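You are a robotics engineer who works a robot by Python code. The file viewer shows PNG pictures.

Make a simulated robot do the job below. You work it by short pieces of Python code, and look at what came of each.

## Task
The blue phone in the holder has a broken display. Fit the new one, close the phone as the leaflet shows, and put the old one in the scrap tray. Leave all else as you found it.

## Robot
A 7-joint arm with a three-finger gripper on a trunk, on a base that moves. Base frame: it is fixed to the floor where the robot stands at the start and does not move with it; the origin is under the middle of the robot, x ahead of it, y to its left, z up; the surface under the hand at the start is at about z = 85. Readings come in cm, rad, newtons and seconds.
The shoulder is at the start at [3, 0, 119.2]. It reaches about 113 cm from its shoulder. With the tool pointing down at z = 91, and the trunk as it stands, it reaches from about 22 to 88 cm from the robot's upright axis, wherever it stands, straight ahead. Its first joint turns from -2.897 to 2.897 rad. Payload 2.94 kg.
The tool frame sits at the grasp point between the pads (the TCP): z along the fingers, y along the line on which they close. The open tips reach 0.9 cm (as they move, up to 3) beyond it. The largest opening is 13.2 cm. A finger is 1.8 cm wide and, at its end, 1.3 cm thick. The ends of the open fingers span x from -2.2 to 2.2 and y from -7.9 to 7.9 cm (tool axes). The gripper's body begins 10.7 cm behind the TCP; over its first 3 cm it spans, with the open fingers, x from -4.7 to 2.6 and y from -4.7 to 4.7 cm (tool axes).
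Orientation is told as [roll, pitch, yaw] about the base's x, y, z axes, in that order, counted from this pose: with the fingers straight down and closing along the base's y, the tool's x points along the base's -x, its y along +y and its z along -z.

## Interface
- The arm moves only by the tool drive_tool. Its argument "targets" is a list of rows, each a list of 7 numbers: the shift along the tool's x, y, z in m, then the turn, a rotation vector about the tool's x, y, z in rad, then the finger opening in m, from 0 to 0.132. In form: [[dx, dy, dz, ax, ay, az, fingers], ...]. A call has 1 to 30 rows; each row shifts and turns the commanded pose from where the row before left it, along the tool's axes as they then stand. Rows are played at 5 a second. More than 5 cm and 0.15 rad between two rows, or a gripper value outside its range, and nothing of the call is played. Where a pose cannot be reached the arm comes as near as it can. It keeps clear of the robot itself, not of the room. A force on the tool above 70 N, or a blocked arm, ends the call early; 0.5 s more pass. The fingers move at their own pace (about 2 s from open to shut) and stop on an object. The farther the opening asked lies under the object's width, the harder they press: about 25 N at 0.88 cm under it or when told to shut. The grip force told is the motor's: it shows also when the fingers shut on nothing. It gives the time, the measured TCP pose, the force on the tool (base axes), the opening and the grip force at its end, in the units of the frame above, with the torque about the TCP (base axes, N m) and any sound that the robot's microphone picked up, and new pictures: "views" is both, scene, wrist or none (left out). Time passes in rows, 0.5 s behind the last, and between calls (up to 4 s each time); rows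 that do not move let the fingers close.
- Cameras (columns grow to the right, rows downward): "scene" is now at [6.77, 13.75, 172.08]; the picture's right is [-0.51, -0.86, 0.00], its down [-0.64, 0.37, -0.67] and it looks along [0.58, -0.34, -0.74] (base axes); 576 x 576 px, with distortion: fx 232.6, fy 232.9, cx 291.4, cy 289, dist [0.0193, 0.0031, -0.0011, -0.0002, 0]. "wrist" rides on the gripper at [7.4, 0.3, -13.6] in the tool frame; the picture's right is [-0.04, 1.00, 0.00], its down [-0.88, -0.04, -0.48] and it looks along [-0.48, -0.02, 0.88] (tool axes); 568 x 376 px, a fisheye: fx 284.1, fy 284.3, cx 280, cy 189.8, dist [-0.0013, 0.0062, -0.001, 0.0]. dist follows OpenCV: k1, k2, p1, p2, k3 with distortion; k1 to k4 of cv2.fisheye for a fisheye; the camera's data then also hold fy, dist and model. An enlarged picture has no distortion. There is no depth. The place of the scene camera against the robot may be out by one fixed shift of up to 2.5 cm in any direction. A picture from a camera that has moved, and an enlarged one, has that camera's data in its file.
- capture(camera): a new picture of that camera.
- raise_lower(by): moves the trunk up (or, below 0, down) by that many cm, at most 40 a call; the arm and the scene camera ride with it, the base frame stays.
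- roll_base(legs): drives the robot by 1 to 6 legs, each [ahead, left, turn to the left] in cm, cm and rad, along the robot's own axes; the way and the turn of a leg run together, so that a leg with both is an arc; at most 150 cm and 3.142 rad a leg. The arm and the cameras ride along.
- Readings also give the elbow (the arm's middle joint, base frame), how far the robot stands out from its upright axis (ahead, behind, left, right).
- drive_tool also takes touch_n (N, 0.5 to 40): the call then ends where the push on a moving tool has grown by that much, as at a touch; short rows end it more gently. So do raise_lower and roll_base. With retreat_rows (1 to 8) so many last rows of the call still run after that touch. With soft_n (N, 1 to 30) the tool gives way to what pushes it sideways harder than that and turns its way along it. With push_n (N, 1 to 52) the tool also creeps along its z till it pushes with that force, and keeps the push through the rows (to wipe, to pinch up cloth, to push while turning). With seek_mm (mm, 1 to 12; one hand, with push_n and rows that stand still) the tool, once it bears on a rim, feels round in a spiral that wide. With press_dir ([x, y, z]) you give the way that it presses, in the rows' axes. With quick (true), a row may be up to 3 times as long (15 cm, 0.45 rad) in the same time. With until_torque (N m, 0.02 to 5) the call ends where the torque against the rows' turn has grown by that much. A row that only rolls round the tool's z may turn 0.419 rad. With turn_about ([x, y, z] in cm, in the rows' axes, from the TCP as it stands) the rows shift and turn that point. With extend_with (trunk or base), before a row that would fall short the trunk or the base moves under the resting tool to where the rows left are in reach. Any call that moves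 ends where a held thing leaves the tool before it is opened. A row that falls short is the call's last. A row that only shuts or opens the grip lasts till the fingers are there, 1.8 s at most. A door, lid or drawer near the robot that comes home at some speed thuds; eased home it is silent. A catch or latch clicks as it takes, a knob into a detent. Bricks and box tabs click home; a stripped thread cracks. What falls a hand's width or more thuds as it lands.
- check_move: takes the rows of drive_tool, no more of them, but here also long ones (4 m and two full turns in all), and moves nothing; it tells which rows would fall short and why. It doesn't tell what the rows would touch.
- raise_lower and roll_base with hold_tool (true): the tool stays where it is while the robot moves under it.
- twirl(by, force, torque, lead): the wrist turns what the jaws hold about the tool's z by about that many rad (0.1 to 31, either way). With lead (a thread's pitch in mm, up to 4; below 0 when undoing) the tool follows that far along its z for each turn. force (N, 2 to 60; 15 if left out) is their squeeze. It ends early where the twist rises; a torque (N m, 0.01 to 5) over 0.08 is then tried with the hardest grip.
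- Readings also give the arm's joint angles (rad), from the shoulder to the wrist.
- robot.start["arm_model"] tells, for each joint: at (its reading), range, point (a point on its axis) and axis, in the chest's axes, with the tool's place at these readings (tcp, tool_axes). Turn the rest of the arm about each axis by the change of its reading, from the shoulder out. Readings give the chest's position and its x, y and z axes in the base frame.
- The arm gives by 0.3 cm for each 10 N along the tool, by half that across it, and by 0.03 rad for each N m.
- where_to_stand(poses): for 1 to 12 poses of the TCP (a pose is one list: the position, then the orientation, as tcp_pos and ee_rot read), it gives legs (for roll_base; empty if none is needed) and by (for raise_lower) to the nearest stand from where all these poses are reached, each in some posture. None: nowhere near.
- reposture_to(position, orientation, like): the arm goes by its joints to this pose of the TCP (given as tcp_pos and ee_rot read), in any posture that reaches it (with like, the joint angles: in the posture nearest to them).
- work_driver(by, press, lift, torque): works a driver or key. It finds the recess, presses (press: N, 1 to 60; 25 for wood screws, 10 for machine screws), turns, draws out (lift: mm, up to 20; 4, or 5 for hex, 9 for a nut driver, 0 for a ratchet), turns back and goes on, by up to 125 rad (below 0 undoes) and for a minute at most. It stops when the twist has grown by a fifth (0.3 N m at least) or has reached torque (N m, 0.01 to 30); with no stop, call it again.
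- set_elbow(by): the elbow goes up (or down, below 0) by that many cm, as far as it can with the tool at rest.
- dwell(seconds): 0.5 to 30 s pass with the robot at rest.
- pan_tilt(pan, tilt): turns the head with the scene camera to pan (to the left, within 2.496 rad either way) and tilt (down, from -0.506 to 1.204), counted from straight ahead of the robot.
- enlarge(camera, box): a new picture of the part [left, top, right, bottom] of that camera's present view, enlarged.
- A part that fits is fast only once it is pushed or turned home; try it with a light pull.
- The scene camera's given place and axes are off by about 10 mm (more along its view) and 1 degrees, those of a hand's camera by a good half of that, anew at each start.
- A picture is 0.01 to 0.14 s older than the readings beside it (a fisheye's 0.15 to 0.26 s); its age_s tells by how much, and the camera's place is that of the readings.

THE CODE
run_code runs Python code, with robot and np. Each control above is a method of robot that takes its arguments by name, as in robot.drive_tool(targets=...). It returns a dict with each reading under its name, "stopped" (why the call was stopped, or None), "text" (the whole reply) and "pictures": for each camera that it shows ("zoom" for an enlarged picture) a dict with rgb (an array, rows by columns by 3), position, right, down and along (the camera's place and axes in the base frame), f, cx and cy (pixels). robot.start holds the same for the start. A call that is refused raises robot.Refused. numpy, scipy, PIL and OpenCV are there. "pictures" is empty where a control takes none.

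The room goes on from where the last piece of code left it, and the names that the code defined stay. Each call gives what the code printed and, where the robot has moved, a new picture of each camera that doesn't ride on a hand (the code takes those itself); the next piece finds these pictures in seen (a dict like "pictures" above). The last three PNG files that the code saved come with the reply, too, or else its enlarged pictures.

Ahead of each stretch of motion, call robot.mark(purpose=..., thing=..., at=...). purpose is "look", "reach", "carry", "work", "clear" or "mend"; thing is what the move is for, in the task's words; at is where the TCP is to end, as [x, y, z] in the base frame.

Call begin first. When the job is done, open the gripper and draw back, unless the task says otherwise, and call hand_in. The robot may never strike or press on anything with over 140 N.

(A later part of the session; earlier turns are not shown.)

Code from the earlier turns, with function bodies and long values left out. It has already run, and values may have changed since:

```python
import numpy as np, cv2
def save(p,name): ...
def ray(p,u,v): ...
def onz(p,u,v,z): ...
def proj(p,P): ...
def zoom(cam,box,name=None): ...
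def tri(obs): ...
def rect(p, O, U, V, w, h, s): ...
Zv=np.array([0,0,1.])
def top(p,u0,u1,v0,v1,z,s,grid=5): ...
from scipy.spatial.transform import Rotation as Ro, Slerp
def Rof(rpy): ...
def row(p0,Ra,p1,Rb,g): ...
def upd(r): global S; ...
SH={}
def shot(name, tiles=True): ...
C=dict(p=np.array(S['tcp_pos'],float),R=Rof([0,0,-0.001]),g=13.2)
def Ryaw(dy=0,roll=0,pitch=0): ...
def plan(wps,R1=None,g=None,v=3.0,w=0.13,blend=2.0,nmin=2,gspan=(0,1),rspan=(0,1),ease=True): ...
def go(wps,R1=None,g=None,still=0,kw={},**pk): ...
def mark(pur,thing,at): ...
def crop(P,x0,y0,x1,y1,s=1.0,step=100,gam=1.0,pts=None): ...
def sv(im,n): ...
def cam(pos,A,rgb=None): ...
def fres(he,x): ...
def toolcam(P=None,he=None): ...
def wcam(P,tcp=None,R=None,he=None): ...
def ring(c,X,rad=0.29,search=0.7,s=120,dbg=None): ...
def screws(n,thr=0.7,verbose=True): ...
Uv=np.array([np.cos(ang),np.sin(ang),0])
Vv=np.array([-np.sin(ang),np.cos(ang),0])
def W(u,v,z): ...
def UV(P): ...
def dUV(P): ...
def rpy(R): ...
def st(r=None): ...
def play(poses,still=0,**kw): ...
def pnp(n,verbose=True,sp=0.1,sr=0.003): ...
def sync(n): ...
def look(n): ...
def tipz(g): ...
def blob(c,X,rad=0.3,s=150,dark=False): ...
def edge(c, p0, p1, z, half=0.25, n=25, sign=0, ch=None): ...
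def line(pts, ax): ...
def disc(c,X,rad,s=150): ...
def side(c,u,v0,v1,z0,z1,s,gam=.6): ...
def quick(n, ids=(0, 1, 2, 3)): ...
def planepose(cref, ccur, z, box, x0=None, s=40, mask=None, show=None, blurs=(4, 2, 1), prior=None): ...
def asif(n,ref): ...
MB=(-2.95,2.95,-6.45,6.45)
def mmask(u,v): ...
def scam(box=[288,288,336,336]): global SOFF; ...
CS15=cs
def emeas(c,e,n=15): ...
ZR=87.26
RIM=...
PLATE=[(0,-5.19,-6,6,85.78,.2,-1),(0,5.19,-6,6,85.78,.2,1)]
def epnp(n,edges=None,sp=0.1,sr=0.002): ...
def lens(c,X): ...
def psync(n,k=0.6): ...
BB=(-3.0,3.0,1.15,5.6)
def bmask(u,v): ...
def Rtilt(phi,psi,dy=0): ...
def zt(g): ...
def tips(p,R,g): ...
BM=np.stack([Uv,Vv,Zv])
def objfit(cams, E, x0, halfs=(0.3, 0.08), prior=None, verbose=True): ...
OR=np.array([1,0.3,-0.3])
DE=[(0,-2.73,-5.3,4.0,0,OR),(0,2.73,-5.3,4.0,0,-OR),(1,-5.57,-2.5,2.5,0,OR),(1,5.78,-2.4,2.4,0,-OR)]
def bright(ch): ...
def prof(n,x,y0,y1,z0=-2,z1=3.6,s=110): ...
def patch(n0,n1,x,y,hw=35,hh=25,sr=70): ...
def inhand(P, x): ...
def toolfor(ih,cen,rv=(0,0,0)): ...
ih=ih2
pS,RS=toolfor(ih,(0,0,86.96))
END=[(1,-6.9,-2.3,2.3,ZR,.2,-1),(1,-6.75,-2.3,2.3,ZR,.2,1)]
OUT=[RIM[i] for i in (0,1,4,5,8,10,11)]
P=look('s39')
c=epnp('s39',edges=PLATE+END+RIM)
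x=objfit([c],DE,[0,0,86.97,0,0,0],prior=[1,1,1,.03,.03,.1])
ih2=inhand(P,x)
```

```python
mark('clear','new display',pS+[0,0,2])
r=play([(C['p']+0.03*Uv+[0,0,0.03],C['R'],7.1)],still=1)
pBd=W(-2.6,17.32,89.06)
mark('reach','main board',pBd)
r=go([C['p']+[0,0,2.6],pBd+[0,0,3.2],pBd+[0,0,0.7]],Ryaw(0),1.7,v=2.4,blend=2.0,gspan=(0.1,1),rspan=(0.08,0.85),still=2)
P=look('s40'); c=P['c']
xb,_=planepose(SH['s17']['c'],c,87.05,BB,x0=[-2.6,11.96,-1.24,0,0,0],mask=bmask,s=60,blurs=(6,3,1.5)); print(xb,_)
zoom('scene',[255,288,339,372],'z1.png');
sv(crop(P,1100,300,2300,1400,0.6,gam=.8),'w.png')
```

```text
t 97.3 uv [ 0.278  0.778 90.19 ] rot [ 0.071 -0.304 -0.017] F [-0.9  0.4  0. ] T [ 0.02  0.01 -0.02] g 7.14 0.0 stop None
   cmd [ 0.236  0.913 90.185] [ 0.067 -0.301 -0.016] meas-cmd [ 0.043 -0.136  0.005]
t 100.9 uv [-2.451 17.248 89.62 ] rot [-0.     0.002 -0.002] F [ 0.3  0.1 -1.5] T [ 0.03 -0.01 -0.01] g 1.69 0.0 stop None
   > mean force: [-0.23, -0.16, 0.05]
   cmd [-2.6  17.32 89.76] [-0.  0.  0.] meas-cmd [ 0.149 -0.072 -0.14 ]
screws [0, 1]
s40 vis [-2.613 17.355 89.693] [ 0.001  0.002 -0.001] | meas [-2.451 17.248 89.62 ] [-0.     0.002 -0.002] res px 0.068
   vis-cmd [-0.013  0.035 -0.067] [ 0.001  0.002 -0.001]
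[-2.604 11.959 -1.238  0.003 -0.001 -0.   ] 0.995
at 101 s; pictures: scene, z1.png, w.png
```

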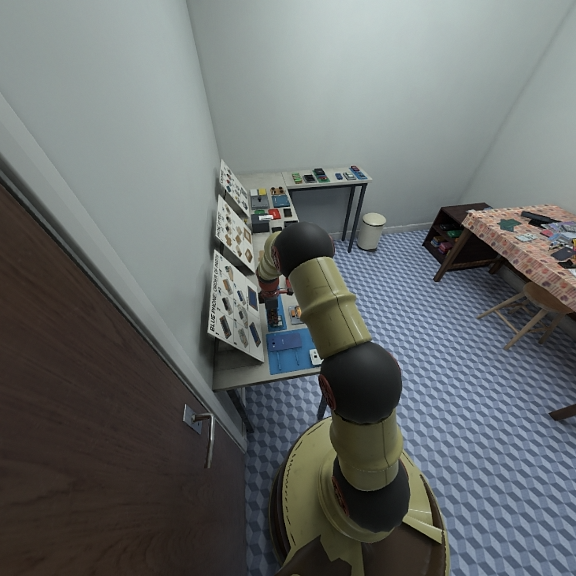

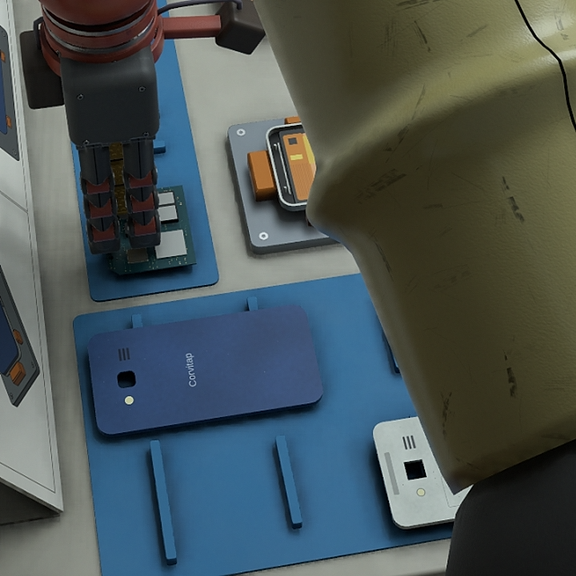

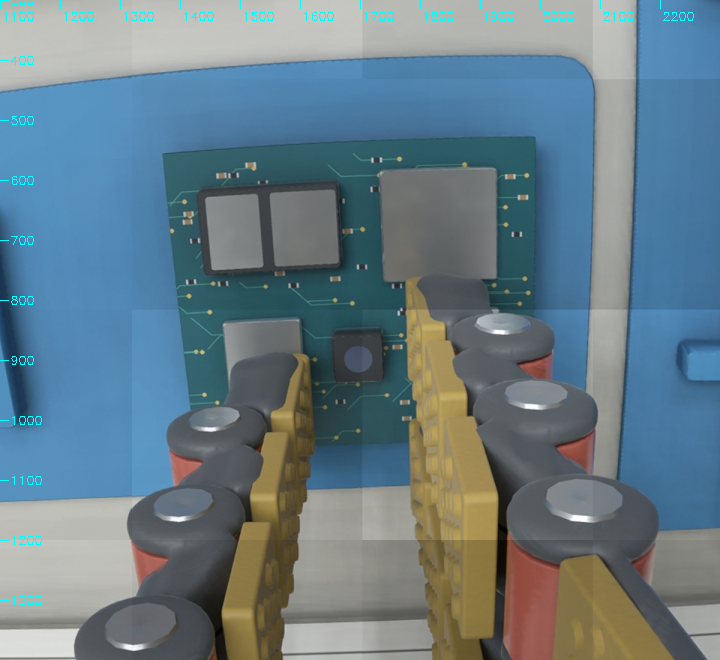

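```python
psync('s40',0.5)
ps_=plan([W(-2.6,17.33,89.06)],Ryaw(0),1.35,v=0.35); ps_.append((ps_[-1][0],ps_[-1][1],1.35)); ps_.append((ps_[-1][0],ps_[-1][1],0.15))
r=play(ps_,still=1)
P=look('s41'); c=P['c']
BC=np.array([0,(BB[2]+BB[3])/2,87.05])
xb,_=planepose(SH['s17']['c'],c,87.05,BB,x0=xb,mask=bmask,s=60,blurs=(6,3,1.5)); print(xb,_)
ih=inhand(P,np.r_[BC+xb[:3],xb[3:]]); pS,RS=toolfor(ih,BC); print(UV(pS),rpy(RS))
sv(crop(P,1100,300,2300,1400,0.6,gam=.8),'w.png')
```

```text
t 102.4 uv [-2.565 17.375 89.07 ] rot [ 0.006  0.001 -0.001] F [-0.3 -0.  -0.3] T [ 0.01 -0.02  0.01] g 0.0 20.5 stop None
   > mean force: [-0.29, 0.23, 0.91]
   cmd [-2.6  17.33 89.06] [0. 0. 0.] meas-cmd [0.035 0.045 0.01 ]
screws [0, 1]
s41 vis [-2.669 17.377 89.127] [ 0.006  0.002 -0.001] | meas [-2.565 17.375 89.07 ] [ 0.006  0.001 -0.001] res px 0.028000000000000004
   vis-cmd [-0.069  0.047  0.067] [ 0.006  0.002 -0.001]
[-2.635 11.96  -1.212  0.006  0.002  0.005] 0.964
[-0.03   5.435 90.328] [ 0.004  0.007 -0.006]
at 102 s; pictures: scene, w.png
```

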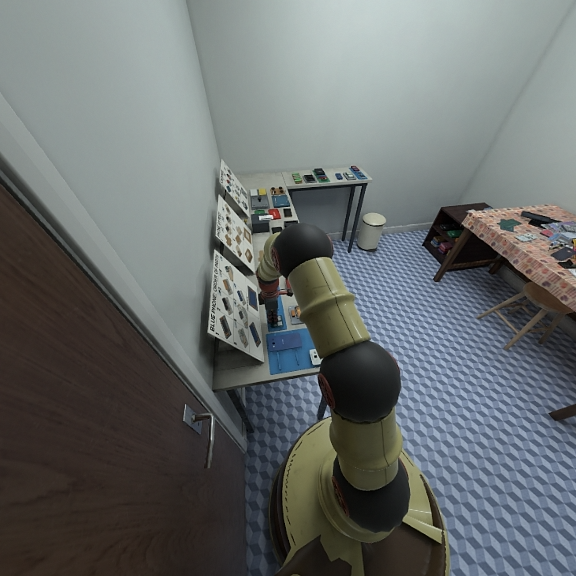

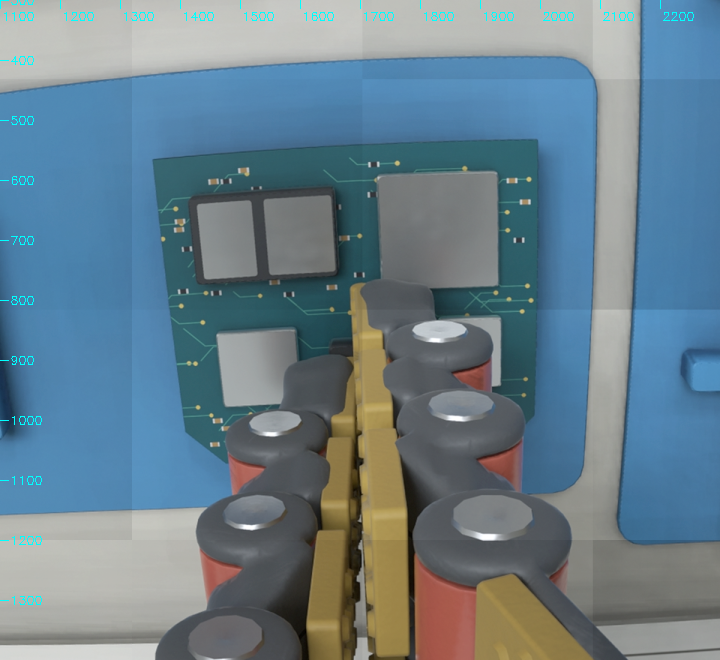

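```python
mark('mend','main board',W(-2.64,17.33,88.96))
r=play([(C['p']+[0,0,0.12],C['R'],1.7)],still=3)
C['p']=C['p']+dUV(0*Zv)+[0,0,0.04]-0.03*Uv
r=go([W(-2.64,17.31,88.96)],Ryaw(0,roll=0),1.7,v=0.2,still=2)
P=look('s42'); c=P['c']
xb,_=planepose(SH['s17']['c'],c,87.05,BB,x0=xb,mask=bmask,s=60,blurs=(6,3,1.5)); print(xb,_)
ih=inhand(P,np.r_[BC+xb[:3],xb[3:]]); pS,RS=toolfor(ih,BC); print(UV(pS),rpy(RS))
sv(crop(P,1100,300,2300,1400,0.5,gam=.8),'w.png')
```

```text
t 103.3 uv [-2.571 17.362 89.26 ] rot [ 0.003 -0.004 -0.001] F [-0.2  0.   0. ] T [ 0.    0.02 -0.02] g 1.68 0.2 stop None
   > mean force: [-0.25, 0.0, -0.11]
   cmd [-2.6  17.33 89.18] [0. 0. 0.] meas-cmd [0.029 0.032 0.08 ]
t 104.2 uv [-2.722 17.281 89.1  ] rot [ 0.003 -0.004 -0.001] F [-1.3 -0.5  1.5] T [-0.08  0.    0.01] g 1.68 0.0 stop None
   > mean force: [-0.37, -0.74, 1.26]
   cmd [-2.64 17.31 88.96] [0. 0. 0.] meas-cmd [-0.082 -0.029  0.14 ]
screws [0, 1]
s42 vis [-2.695 17.295 89.087] [ 0.003 -0.004 -0.001] | meas [-2.722 17.281 89.1  ] [ 0.003 -0.004 -0.001] res px 0.008
   vis-cmd [-0.055 -0.015  0.127] [ 0.003 -0.004 -0.001]
[-2.641 11.957 -1.243  0.004 -0.     0.006] 0.975
[-0.042  5.35  90.323] [ 0.003 -0.    -0.006]
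at 104 s; pictures: scene, w.png
```

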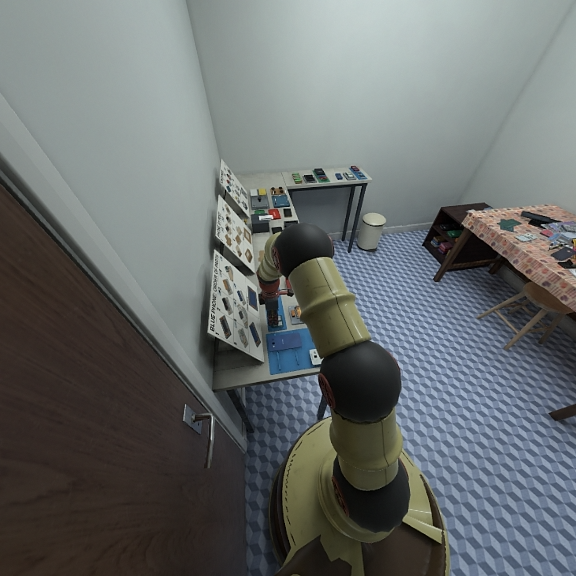

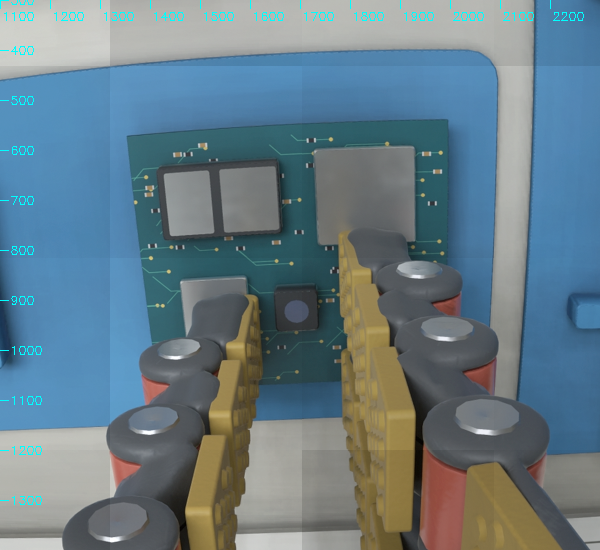

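```python
p1=C['p']+[0,0,-0.09]+0.03*Uv
r=play([(C['p']+[0,0,-0.04],C['R'],1.3),(p1,C['R'],1.3),(p1,C['R'],0.38)],still=1)
P=look('s43'); c=P['c']
xb,_=planepose(SH['s17']['c'],c,87.05,BB,x0=xb,mask=bmask,s=60,blurs=(6,3,1.5)); print(xb,_)
ih=inhand(P,np.r_[BC+xb[:3],xb[3:]]); pS,RS=toolfor(ih,BC); print(UV(pS),rpy(RS))
sv(crop(P,1300,500,2100,1200,0.9,gam=.8),'w.png')
```

```text
t 106.2 uv [-2.435 17.372 88.95 ] rot [ 0.005 -0.001 -0.002] F [-0.3 -0.3  3.5] T [ 0.06  0.01 -0.03] g 0.9 17.6 stop None
   > mean force: [-0.75, 0.44, 3.99]
   cmd [-2.61 17.31 88.87] [0. 0. 0.] meas-cmd [0.175 0.062 0.08 ]
screws [0, 1]
s43 vis [-2.577 17.372 89.001] [ 0.005 -0.001 -0.002] | meas [-2.435 17.372 88.95 ] [ 0.005 -0.001 -0.002] res px 0.032
   vis-cmd [0.033 0.062 0.131] [ 0.005 -0.001 -0.002]
[-2.599 11.969 -1.237  0.003  0.     0.001] 0.991
[ 0.024  5.411 90.232] [ 0.005  0.002 -0.003]
at 106 s; pictures: scene, w.png
```

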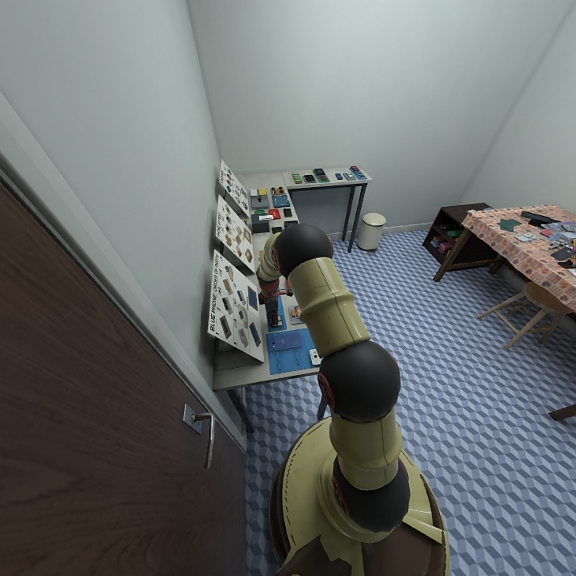

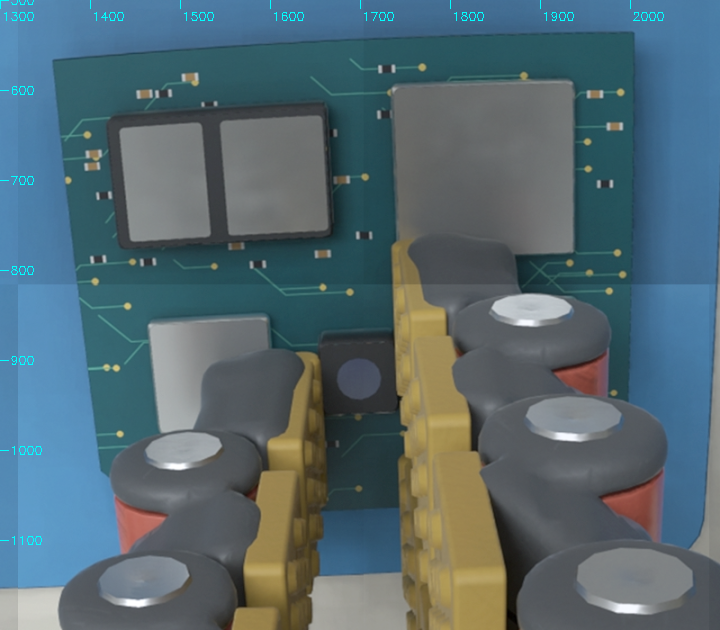

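```python
C['p']=C['p']+0.02*Vv; C['R']=Ro.from_rotvec(Vv*0.003).as_matrix()@C['R']
mark('carry','main board',pS)
r=go([C['p']+[0,0,3.0],pS+[0,0,1.7],pS+[0,0,0.55]],RS,0.38,v=1.7,blend=1.6,rspan=(0.15,0.85),still=2)
P=look('s44'); c=epnp('s44',edges=PLATE+RIM[:4]+RIM[10:])
xb,_=planepose(SH['s17']['c'],c,87.05,BB,x0=[0,0,.55,0,0,0],mask=bmask,s=60,blurs=(6,3,1.5)); print(xb,_)
ih=inhand(P,np.r_[BC+xb[:3],xb[3:]]); pS,RS=toolfor(ih,BC); print(UV(pS),rpy(RS))
x=objfit([c],[(0,-2.73,-3.5,0.8,0,OR),(0,2.73,-3.5,0.8,0,-OR)],[0,0,86.97,0,0,0],prior=[1,.01,1,.002,.002,.1])
sv(crop(P,1100,0,2300,1300,0.7,gam=.8),'w.png')
```

```text
t 109.9 uv [-0.015  5.335 90.64 ] rot [ 0.001  0.005 -0.002] F [-0.5  0.2 -0.6] T [-0.02  0.   -0.05] g 0.9 18.2 stop None
   > mean force: [0.02, -0.02, -0.06]
   cmd [ 0.024  5.411 90.782] [ 0.005  0.002 -0.003] meas-cmd [-0.039 -0.076 -0.142]
screws [1]
s44 vis [ 0.044  5.387 90.683] [ 0.001  0.005 -0.002] | meas [-0.015  5.335 90.64 ] [ 0.001  0.005 -0.002] res px 0.012
   vis-cmd [ 0.02  -0.024 -0.1  ] [-0.005  0.003  0.001]
edge res [-0.003, 0.004, -0.003, -0.0, 0.009, -0.012, 0.0, 0.002]
s44 vis [ 0.033  5.339 90.77 ] [ 0.001  0.005 -0.   ] vis-cmd [ 0.01  -0.072 -0.012] [-0.004  0.003  0.003]
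[ 0.032 -0.084  0.547 -0.004 -0.004  0.004] 0.992
[ 0.02   5.411 90.23 ] [ 0.005  0.002 -0.004]
obj [-0.053 -0.    86.945] [0.    0.    0.002] res [0.0, -0.0]
at 110 s; pictures: scene, w.png
```

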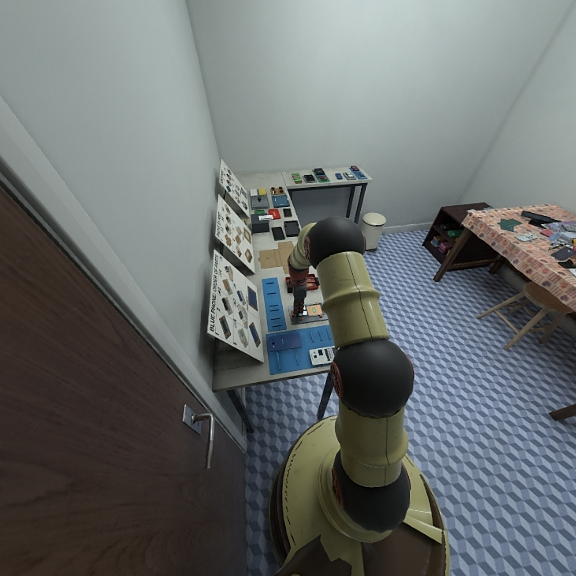

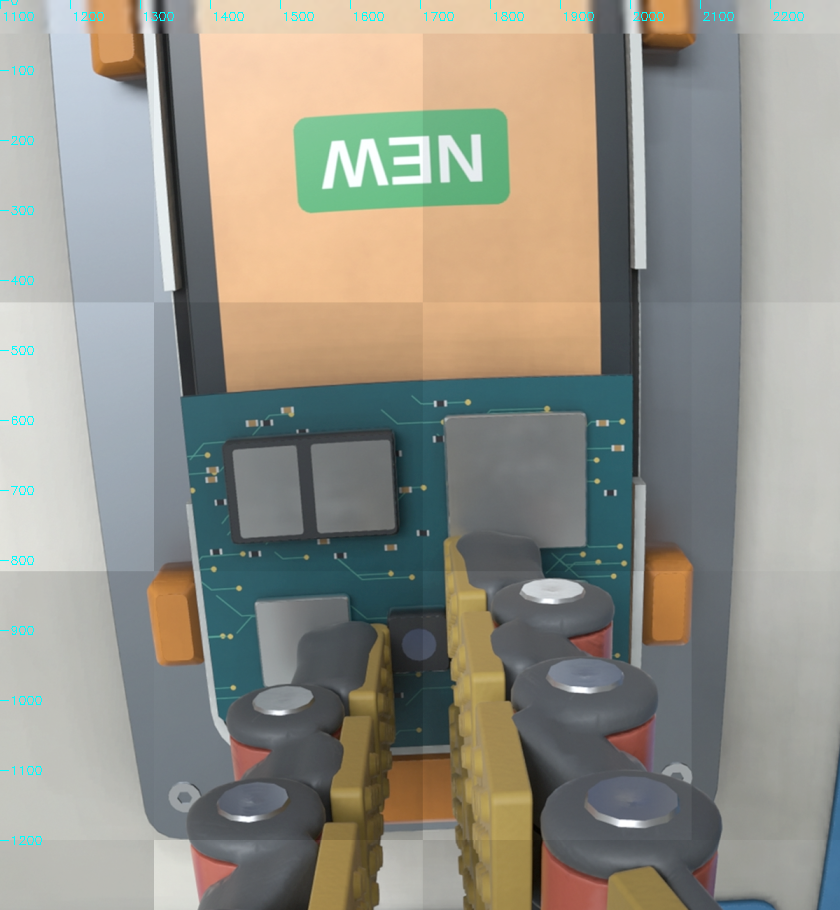

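```python
psync('s44',0.65)
ps_=[(pS+[0,0,z],RS,0.38) for z in (0.45,0.33,0.2,0.08,-0.04)]
r=play(ps_,still=3,touch_n=5)
P=look('s45'); c=epnp('s45')
xb,_=planepose(SH['s17']['c'],c,87.05,BB,x0=[0,0,.05,0,0,0],mask=bmask,s=60,blurs=(6,3,1.5)); print(xb,_)
sv(crop(P,1250,400,2150,1300,0.9,gam=.8),'w.png')
```

```text
t 111.7 uv [-0.048  5.419 90.25 ] rot [ 0.004  0.003 -0.003] F [ 1.9 -1.2  0.2] T [-0.04 -0.07 -0.02] g 0.9 17.6 stop None
   > mean force: [1.38, -1.55, 0.68]
   cmd [ 0.02   5.411 90.19 ] [ 0.005  0.002 -0.004] meas-cmd [-0.068  0.007  0.06 ]
screws [1]
s45 vis [-0.057  5.441 90.26 ] [ 0.004  0.003 -0.003] | meas [-0.048  5.419 90.25 ] [ 0.004  0.003 -0.003] res px 0.004
   vis-cmd [-0.077  0.03   0.07 ] [-0.001  0.001  0.001]
edge res [-0.001, 0.0, 0.007, -0.008, -0.004, -0.0, 0.008, -0.014, 0.005, 0.003, -0.001, 0.001, -0.001, 0.008]
s45 vis [-0.037  5.448 90.237] [ 0.005  0.003 -0.001] vis-cmd [-0.058  0.037  0.047] [0.    0.001 0.003]
[-0.051  0.036  0.004  0.001  0.001  0.003] 0.994
at 112 s; pictures: scene, w.png
```

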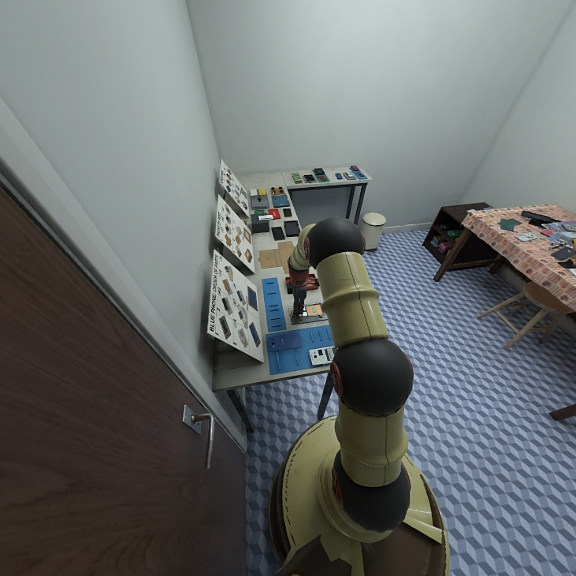

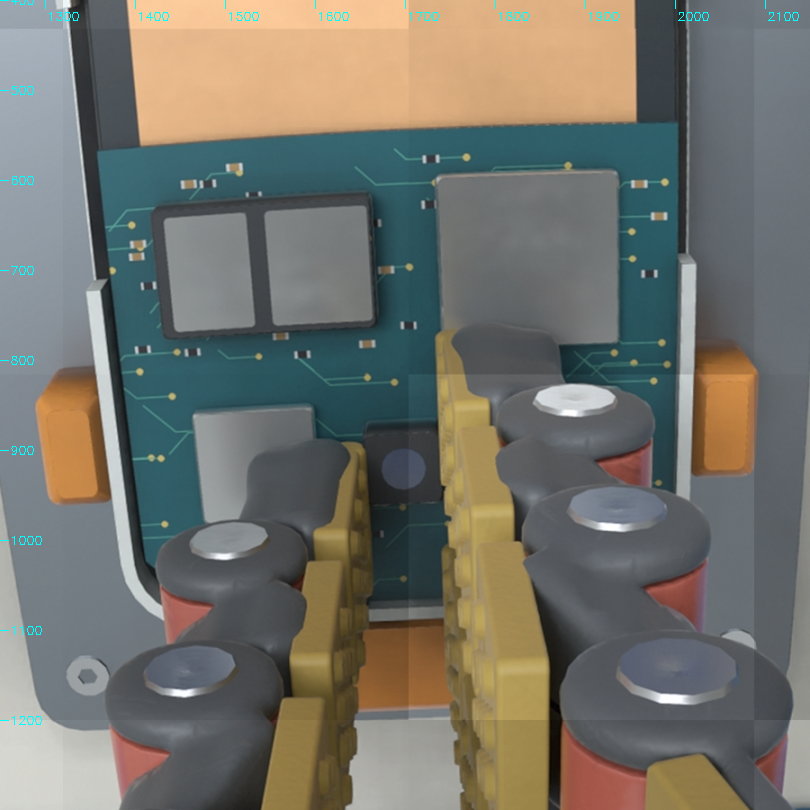

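```python
mark('clear','main board',pS+[0,0,2])
p1=C['p']+0.06*Uv-0.05*Vv
r=play([(p1,C['R'],0.38),(p1+[0,0,0.04],C['R'],1.6),(p1+[0,0,0.14],C['R'],1.6)],still=1)
MC=np.array([0,0,87.55]); xm=np.array([-22.437,-2.177,-1.185,0.002,-0.04,0.0])
def grasp_for(x,cen,rel):
    Rm=BM.T@Ro.from_rotvec(x[3:]).as_matrix()@BM
    return W(*(cen+x[:3]))+Rm@(np.array(rel)@BM), Rm@Ryaw(0)
pM,RM=grasp_for(xm,MC,(0,0,90.28-87.55)); print(UV(pM),rpy(RM))
mark('reach','mid-frame with the battery',pM)
r=go([C['p']+[0,0,3.0],pM+[0,0,3.4],pM+[0,0,0.7]],RM,7.3,v=2.8,blend=2.2,gspan=(0.08,1),rspan=(0.1,0.85),still=2)
P=look('s46'); c=P['c']
xm,_=planepose(SH['s9']['c'],c,87.55,MB,x0=xm,mask=mmask); print(xm,_)
pM,RM=grasp_for(xm,MC,(0,0,90.28-87.55)); print(UV(pM),rpy(RM))
cs=scam()
print('board by head camera',planepose(CS15,cs,87.05,(-3,3,1.15,6.2),x0=np.zeros(6),mask=bmask,s=40,blurs=(4,2.5),prior=[0,0,100,1000,1000,0]))
sv(np.hstack([top(CS15,-5,5,-8,8,87.0,50,0),top(cs,-5,5,-8,8,87.0,50,0),top(c,-5,5,-8,8,87.0,50,0)]),'z1.png')
```

```text
t 113.0 uv [ 0.009  5.301 90.28 ] rot [ 0.007  0.001 -0.   ] F [0.7 0.5 1.5] T [ 0.05 -0.02 -0.01] g 1.59 0.0 stop None
   cmd [ 0.08   5.361 90.33 ] [ 0.005  0.002 -0.004] meas-cmd [-0.072 -0.06  -0.05 ]
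[-22.546  -2.182  89.093] [-0.04  -0.002  0.   ]
t 116.3 uv [-22.437  -2.048  89.8  ] rot [-0.04  -0.007 -0.003] F [ 0.9 -0.6  0.6] T [ 0.01 -0.02 -0.01] g 7.3 0.1 stop None
   > mean force: [0.39, -0.34, -0.21]
   cmd [-22.546  -2.182  89.793] [-0.04  -0.002  0.   ] meas-cmd [0.109 0.135 0.007]
screws [0, 2]
s46 vis [-22.541  -2.004  89.804] [-0.04  -0.007 -0.001] | meas [-22.437  -2.048  89.8  ] [-0.04  -0.007 -0.003] res px 0.048
   vis-cmd [0.005 0.178 0.011] [ 0.    -0.005 -0.001]
[-22.443  -2.169  -1.223   0.001  -0.043  -0.   ] 0.99
[-22.56   -2.172  89.054] [-0.043 -0.001 -0.   ]
scene [0, 1, 3] [ 0.387  0.347  0.515 -0.007 -0.017 -0.017] 0.02643280210325827
board by head camera (array([-0.005,  0.035,  0.   ,  0.   , -0.   ,  0.001]), np.float64(0.996))
at 116 s; pictures: scene, w.png, z1.png
```

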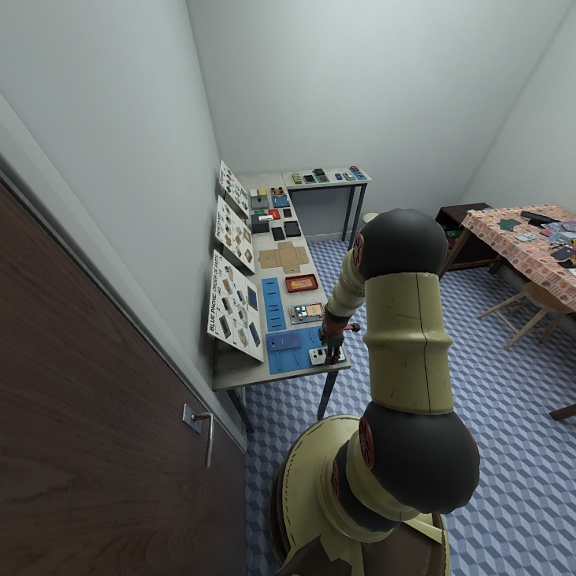

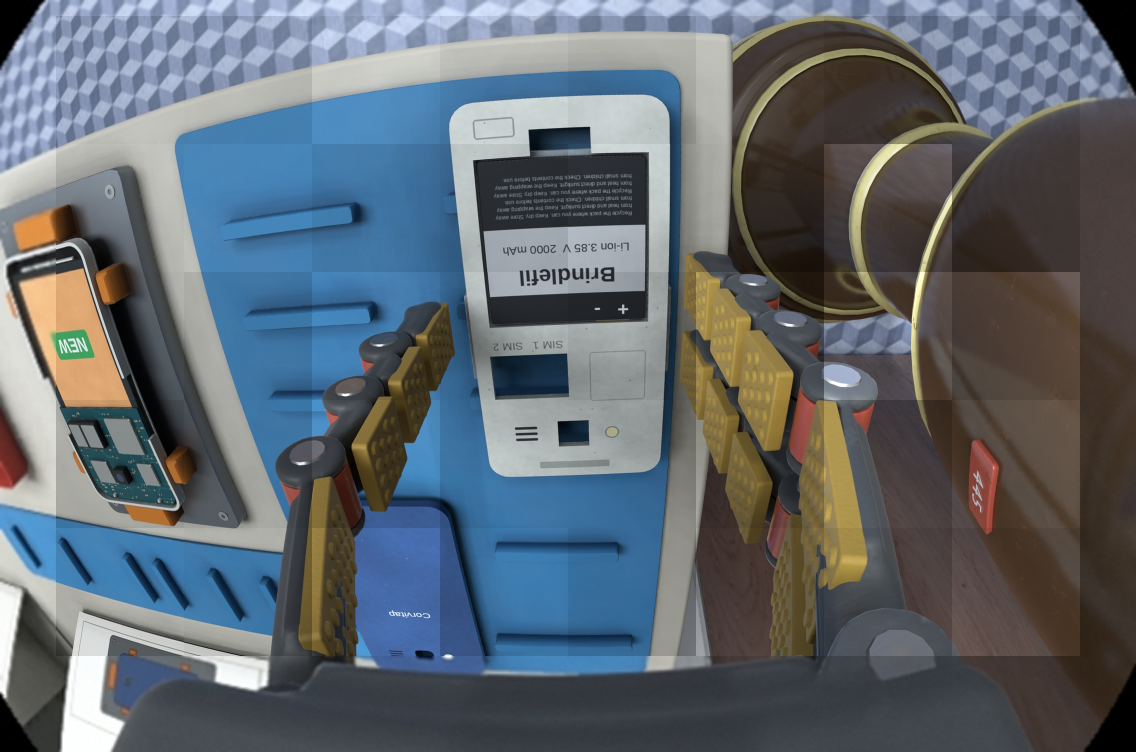

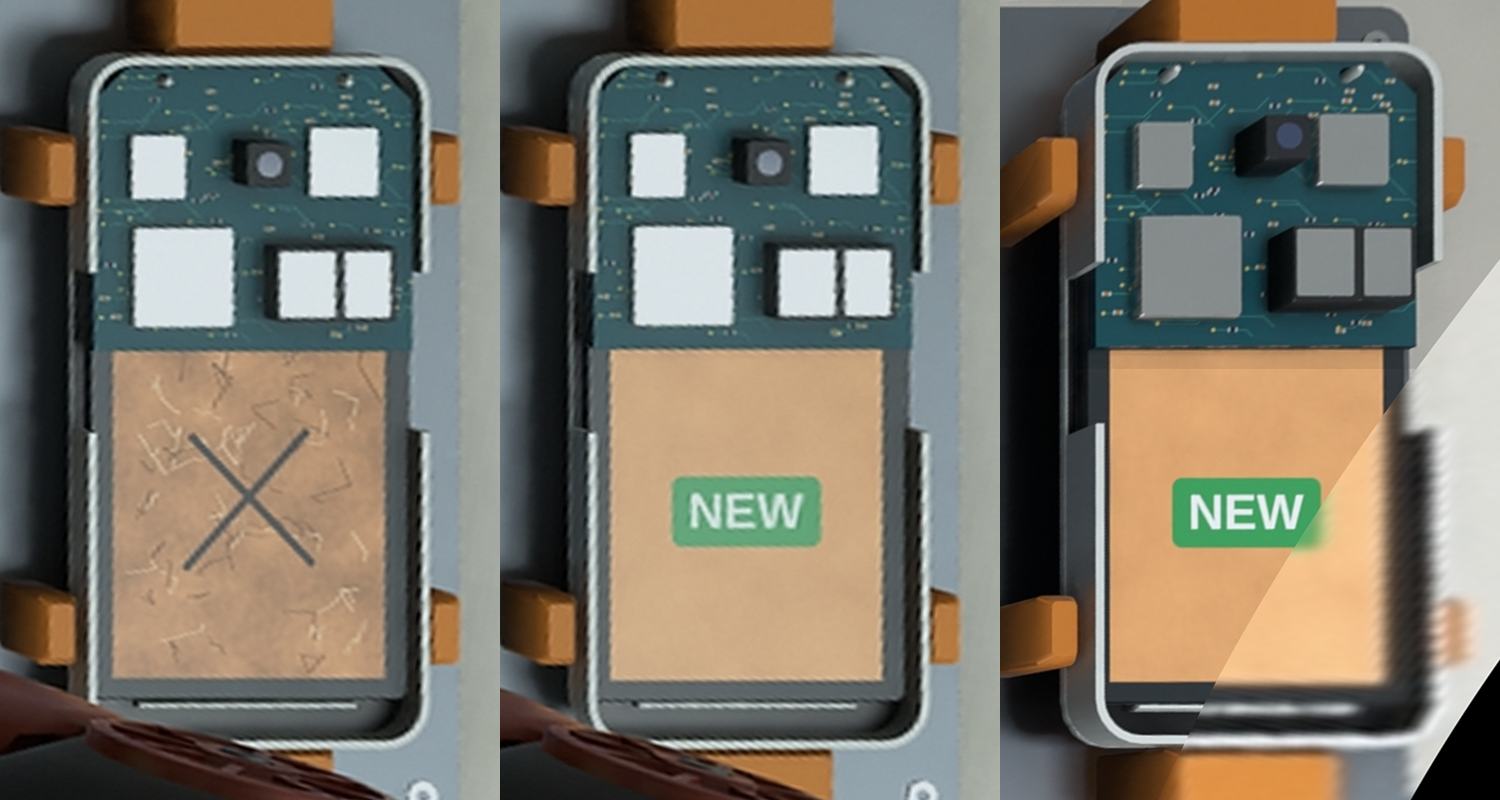

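```python
psync('s46',0.6)
r=go([pM],RM,7.0,v=0.35,still=2)
P=look('s47'); c=P['c']
xm,_=planepose(SH['s9']['c'],c,87.55,MB,x0=xm,mask=mmask); print(xm,_)
ih=inhand(P,np.r_[MC+xm[:3],xm[3:]]); pS,RS=toolfor(ih,MC); print('equiv',UV(pS),rpy(RS))
sv(crop(P,1100,200,2300,1550,0.4,gam=.8),'w.png')
```

```text
t 117.4 uv [-22.488  -2.465  89.06 ] rot [-0.042  0.003 -0.002] F [-0.3  0.1  0. ] T [ 0.   -0.03 -0.02] g 7.03 0.1 stop None
   > mean force: [-0.19, 0.27, -0.07]
   cmd [-22.56   -2.172  89.054] [-0.043 -0.001 -0.   ] meas-cmd [ 0.072 -0.293  0.006]
screws [0, 2]
s47 vis [-22.53   -2.221  89.073] [-0.042  0.001  0.001] | meas [-22.488  -2.465  89.06 ] [-0.042  0.003 -0.002] res px 0.036
   vis-cmd [ 0.03  -0.049  0.019] [0.001 0.002 0.001]
[-22.424  -2.204  -1.185   0.003  -0.04    0.002] 0.992
equiv [ 0.002 -0.009 90.26 ] [-0.002  0.004 -0.001]
at 117 s; pictures: scene, w.png
```

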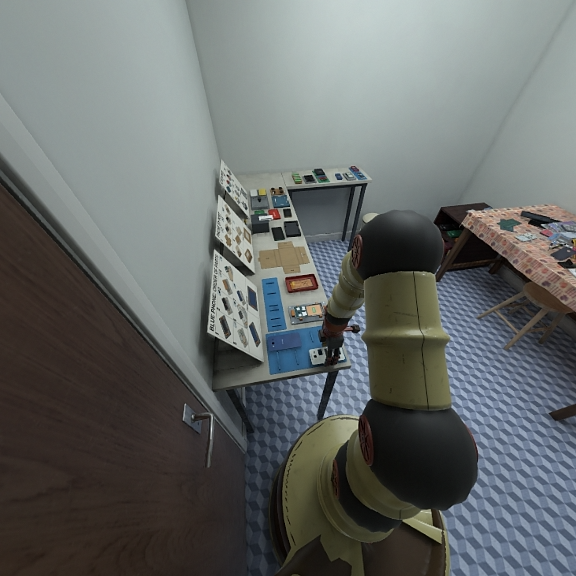

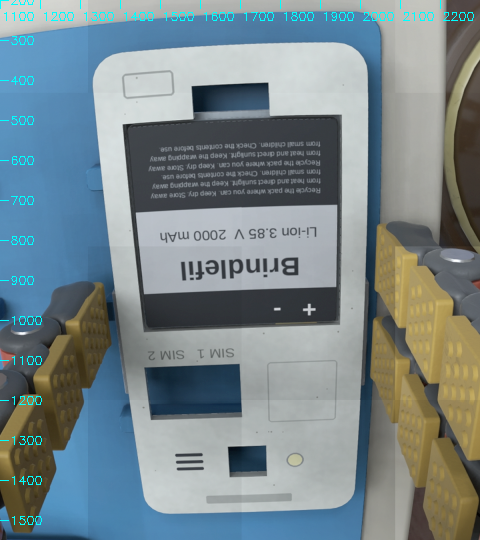

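```python
r=play([(C['p'],C['R'],5.6)])
P=look('s48'); c=P['c']
xm,_=planepose(SH['s9']['c'],c,87.55,MB,x0=xm,mask=mmask); print(xm,_)
ih=inhand(P,np.r_[MC+xm[:3],xm[3:]]); pS,RS=toolfor(ih,MC); print('equiv',UV(pS),rpy(RS))
sv(np.hstack([crop(P,1100,700,1600,1300,1.0,gam=.8),crop(P,1850,700,2350,1300,1.0,gam=.8)]),'w.png')
```

```text
t 118.4 uv [-22.636  -2.254  89.09 ] rot [-0.043  0.003 -0.001] F [-0.8  0.2  1.8] T [ 0.01 -0.06  0.  ] g 6.52 20.7 stop None
   > mean force: [-0.42, 0.37, 1.25]
   cmd [-22.56   -2.172  89.054] [-0.043 -0.001 -0.   ] meas-cmd [-0.075 -0.082  0.036]
screws [0, 2]
s48 vis [-22.639  -2.213  89.098] [-0.043  0.002 -0.001] | meas [-22.636  -2.254  89.09 ] [-0.043  0.003 -0.001] res px 0.016
   vis-cmd [-0.078 -0.041  0.044] [-0.     0.003 -0.001]
[-22.466  -2.177  -1.161   0.001  -0.032  -0.001] 0.99
equiv [-0.085 -0.033 90.263] [-0.011  0.004  0.   ]
at 118 s; pictures: scene, w.png
```

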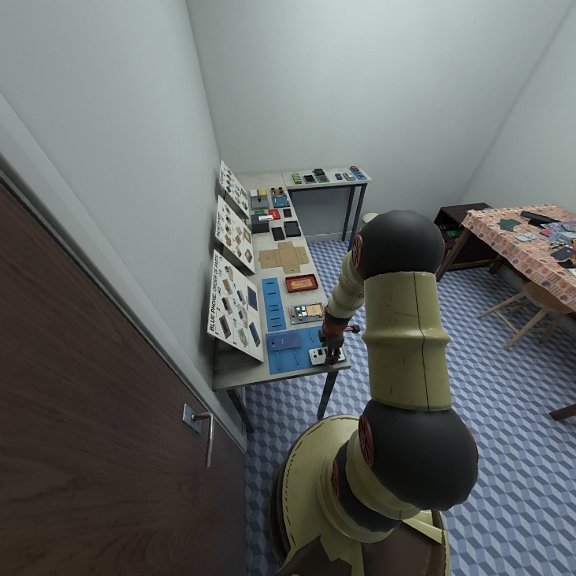

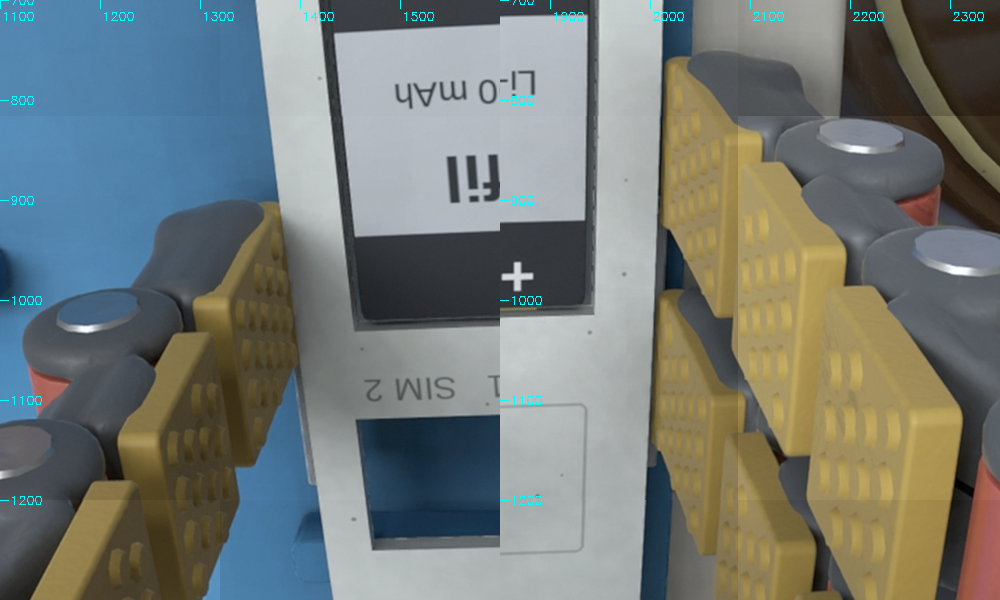

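```python
mark('carry','mid-frame with the battery',pS)
r=go([C['p']+[0,0,3.1],pS+[0,0,2.0],pS+[0,0,0.85]],RS,5.6,v=2.0,blend=1.8,rspan=(0.1,0.8),still=2)
P=look('s49'); c=P['c']
xm,_=planepose(SH['s9']['c'],c,87.55,MB,x0=[0,0,.85,0,0,0],mask=mmask,blurs=(8,4,2,1)); print(xm,_)
ih=inhand(P,np.r_[MC+xm[:3],xm[3:]]); pS,RS=toolfor(ih,MC); print('equiv',UV(pS),rpy(RS))
zoom('scene',[288,288,336,336],'z1.png');
sv(crop(P,1100,100,2300,1550,0.5,gam=.8),'w.png')
```

```text
t 122.5 uv [-0.098 -0.154 90.96 ] rot [-0.015  0.003 -0.002] F [-0.4 -0.1 -0.5] T [0.01 0.01 0.02] g 6.52 20.5 stop None
   > mean force: [-0.58, -0.11, -0.75]
   cmd [-0.085 -0.033 91.113] [-0.011  0.004  0.   ] meas-cmd [-0.013 -0.121 -0.153]
screws [0, 1, 2, 3]
s49 vis [-0.188 -0.134 91.029] [-0.015  0.002 -0.001] | meas [-0.098 -0.154 90.96 ] [-0.015  0.003 -0.002] res px 0.08000000000000002
   vis-cmd [-0.103 -0.101 -0.084] [-0.004 -0.002 -0.001]
[-0.1   -0.097  0.767  0.001 -0.003 -0.001] 0.993
equiv [-0.079 -0.035 90.262] [-0.011  0.003  0.   ]
at 123 s; pictures: scene, z1.png, w.png
```

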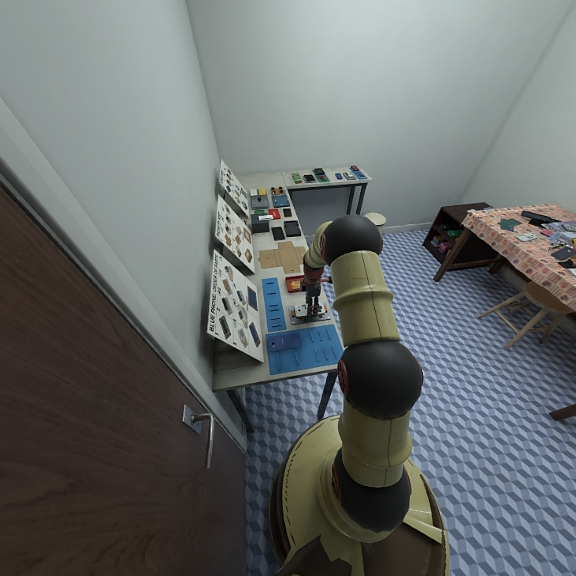

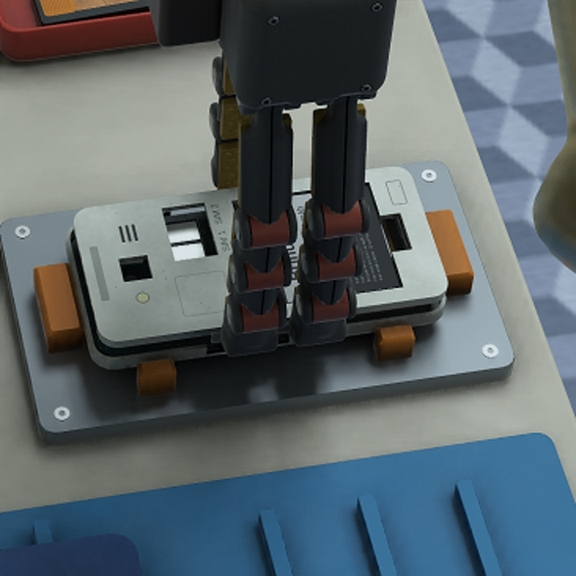

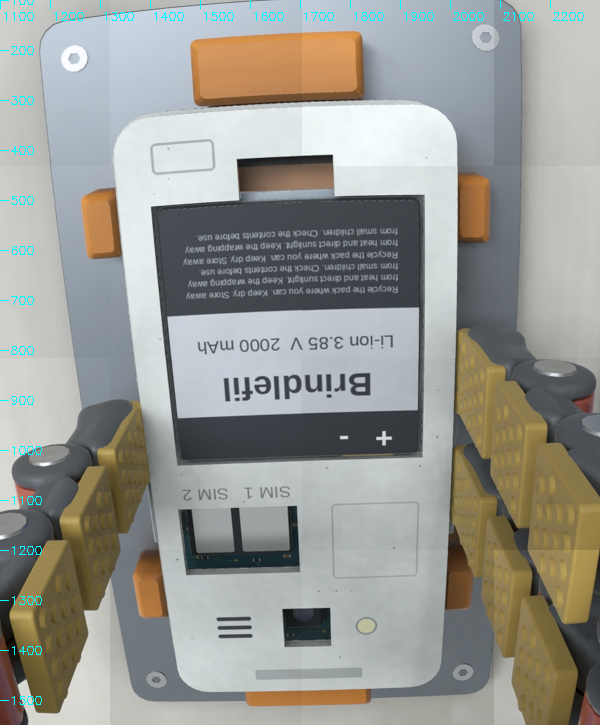

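```python
psync('s49',0.8)
ps_=[(pS+[0,0,z],RS,5.6) for z in (0.68,0.56,0.43,0.3,0.17)]
r=play(ps_,still=3,touch_n=4)
P=look('s50'); c=P['c']
xm,_=planepose(SH['s9']['c'],c,87.55,MB,x0=[0,0,.25,0,0,0],mask=mmask,blurs=(8,4,2,1)); print(xm,_)
ih=inhand(P,np.r_[MC+xm[:3],xm[3:]]); pS,RS=toolfor(ih,MC); print('equiv',UV(pS),rpy(RS))
sv(crop(P,1100,100,2300,1550,0.5,gam=.8),'w.png')
```

```text
t 124.3 uv [ 0.162  0.034 90.63 ] rot [-0.012 -0.001 -0.002] F [-0.2 -0.6 -0.5] T [-0.05  0.02  0.02] g 6.52 20.4 stop stopped in row 6: the force on the tool changed by as much as was asked; the commanded pose now lies on the row's line, as far along as the tool got
   > stopped in row 6: the force on the tool changed by as much as was asked; the commanded pose now lies on the row's line, as far along as the tool got
   cmd [-0.079 -0.035 90.432] [-0.011  0.003  0.   ] meas-cmd [0.241 0.068 0.198]
screws [0, 1, 2, 3]
s50 vis [ 0.044  0.004 90.688] [-0.012 -0.003 -0.   ] | meas [ 0.162  0.034 90.63 ] [-0.012 -0.001 -0.002] res px 0.07600000000000001
   vis-cmd [0.123 0.039 0.255] [-0.    -0.006 -0.   ]
[ 0.125  0.056  0.427  0.006 -0.001 -0.001] 0.992
equiv [-0.079 -0.036 90.261] [-0.011  0.003  0.   ]
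at 124 s; pictures: scene, w.png
```

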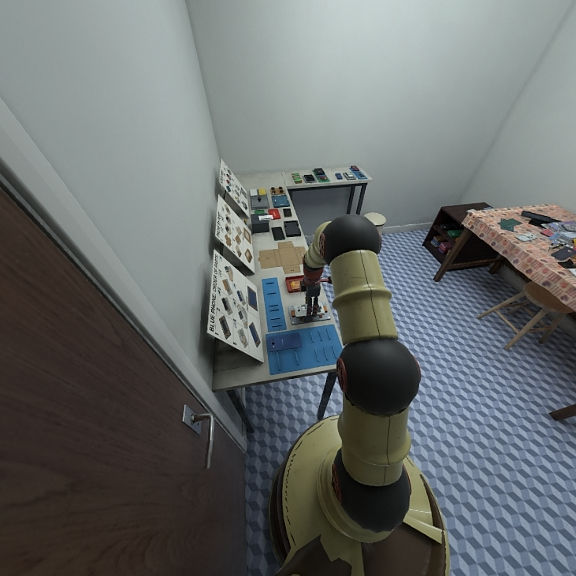

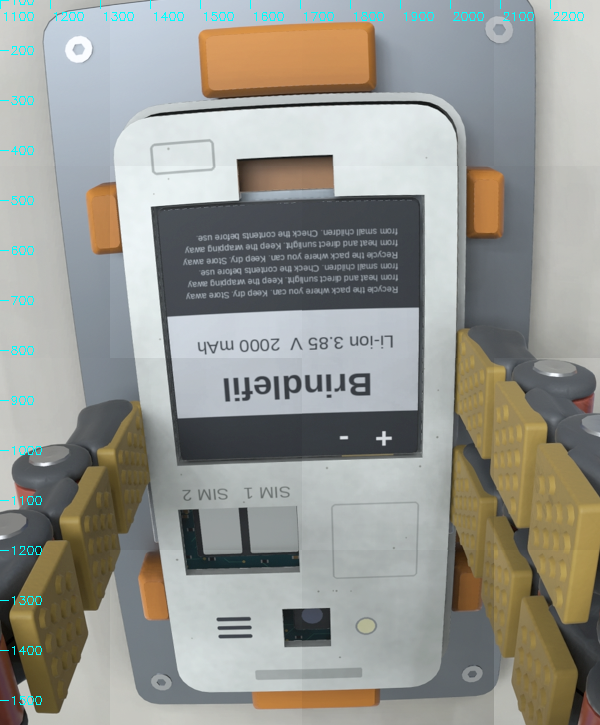

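```python
C['p']=pS+0.075*Uv+0.04*Vv+[0,0,0.40]; C['R']=Ro.from_rotvec(Uv*0.003).as_matrix()@RS
r=play([(pS+[0,0,0.42],RS,5.6),(pS+[0,0,0.36],RS,5.6),(pS+[0,0,0.30],RS,5.6)],still=2)
P=look('s51'); c=P['c']
xm,_=planepose(SH['s9']['c'],c,87.55,MB,x0=[0,0,.35,0,0,0],mask=mmask,blurs=(8,4,2,1)); print(xm,_)
ih=inhand(P,np.r_[MC+xm[:3],xm[3:]]); pS,RS=toolfor(ih,MC); print('equiv',UV(pS),rpy(RS))
sv(crop(P,1100,100,2300,1550,0.3,gam=.8),'w.png')
```

```text
t 125.3 uv [-0.021 -0.049 90.5  ] rot [-0.01  -0.001 -0.   ] F [ 0.2 -0.3 -1.5] T [-0.02 -0.02 -0.01] g 6.52 20.5 stop None
   > mean force: [-0.38, -0.05, -0.58]
   cmd [-0.079 -0.036 90.561] [-0.011  0.003  0.   ] meas-cmd [ 0.058 -0.013 -0.061]
screws [0, 1, 2, 3]
s51 vis [-0.029 -0.027 90.578] [-0.011 -0.002  0.   ] | meas [-0.021 -0.049 90.5  ] [-0.01  -0.001 -0.   ] res px 0.124
   vis-cmd [0.05  0.009 0.016] [ 0.    -0.005 -0.   ]
[ 0.048  0.021  0.315  0.005  0.    -0.   ] 0.992
equiv [-0.078 -0.034 90.263] [-0.011  0.003  0.   ]
at 125 s; pictures: scene, w.png
```

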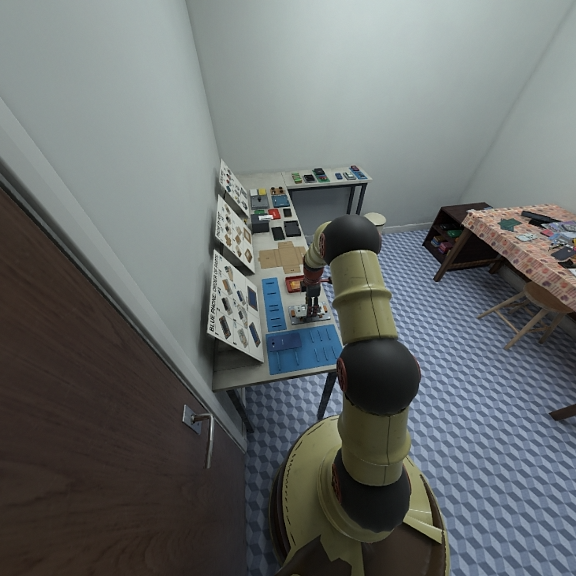

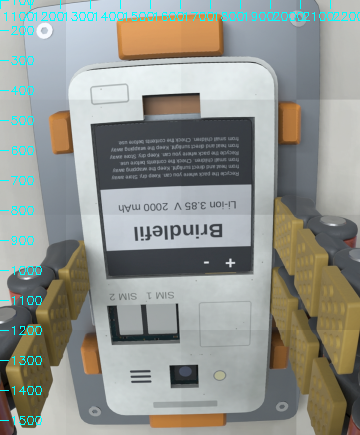

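```python
psync('s51',0.75)
mark('work','mid-frame with the battery',pS)
r=play([(pS+[0,0,z],RS,5.6) for z in (0.22,0.1,0.0,-0.1)],still=2,touch_n=10)
P=look('s52'); c=P['c']
xm,_=planepose(SH['s9']['c'],c,87.55,MB,x0=[0,0,.1,0,0,0],mask=mmask,blurs=(8,4,2,1)); print(xm,_)
ih=inhand(P,np.r_[MC+xm[:3],xm[3:]]); p_,R_=toolfor(ih,MC); print('equiv',UV(p_),rpy(R_))
sv(crop(P,1100,100,2300,1550,0.5,gam=.8),'w.png')
```

```text
t 126.7 uv [ 0.154 -0.055 90.34 ] rot [-0.01   0.004  0.001] F [-1.4 -1.8  2.4] T [0.02 0.01 0.  ] g 6.52 20.2 stop None
   > mean force: [-1.61, -0.5, 2.12]
   cmd [-0.078 -0.034 90.163] [-0.011  0.003  0.   ] meas-cmd [ 0.232 -0.021  0.177]
screws [0, 1, 2, 3]
s52 vis [-0.046  0.006 90.363] [-0.01   0.005  0.   ] | meas [ 0.154 -0.055 90.34 ] [-0.01   0.004  0.001] res px 0.068
   vis-cmd [0.032 0.04  0.2  ] [0.001 0.002 0.   ]
[ 0.029  0.037  0.098 -0.001  0.001  0.   ] 0.992
equiv [-0.08  -0.034 90.265] [-0.011  0.003  0.   ]
at 127 s; pictures: scene, w.png
```

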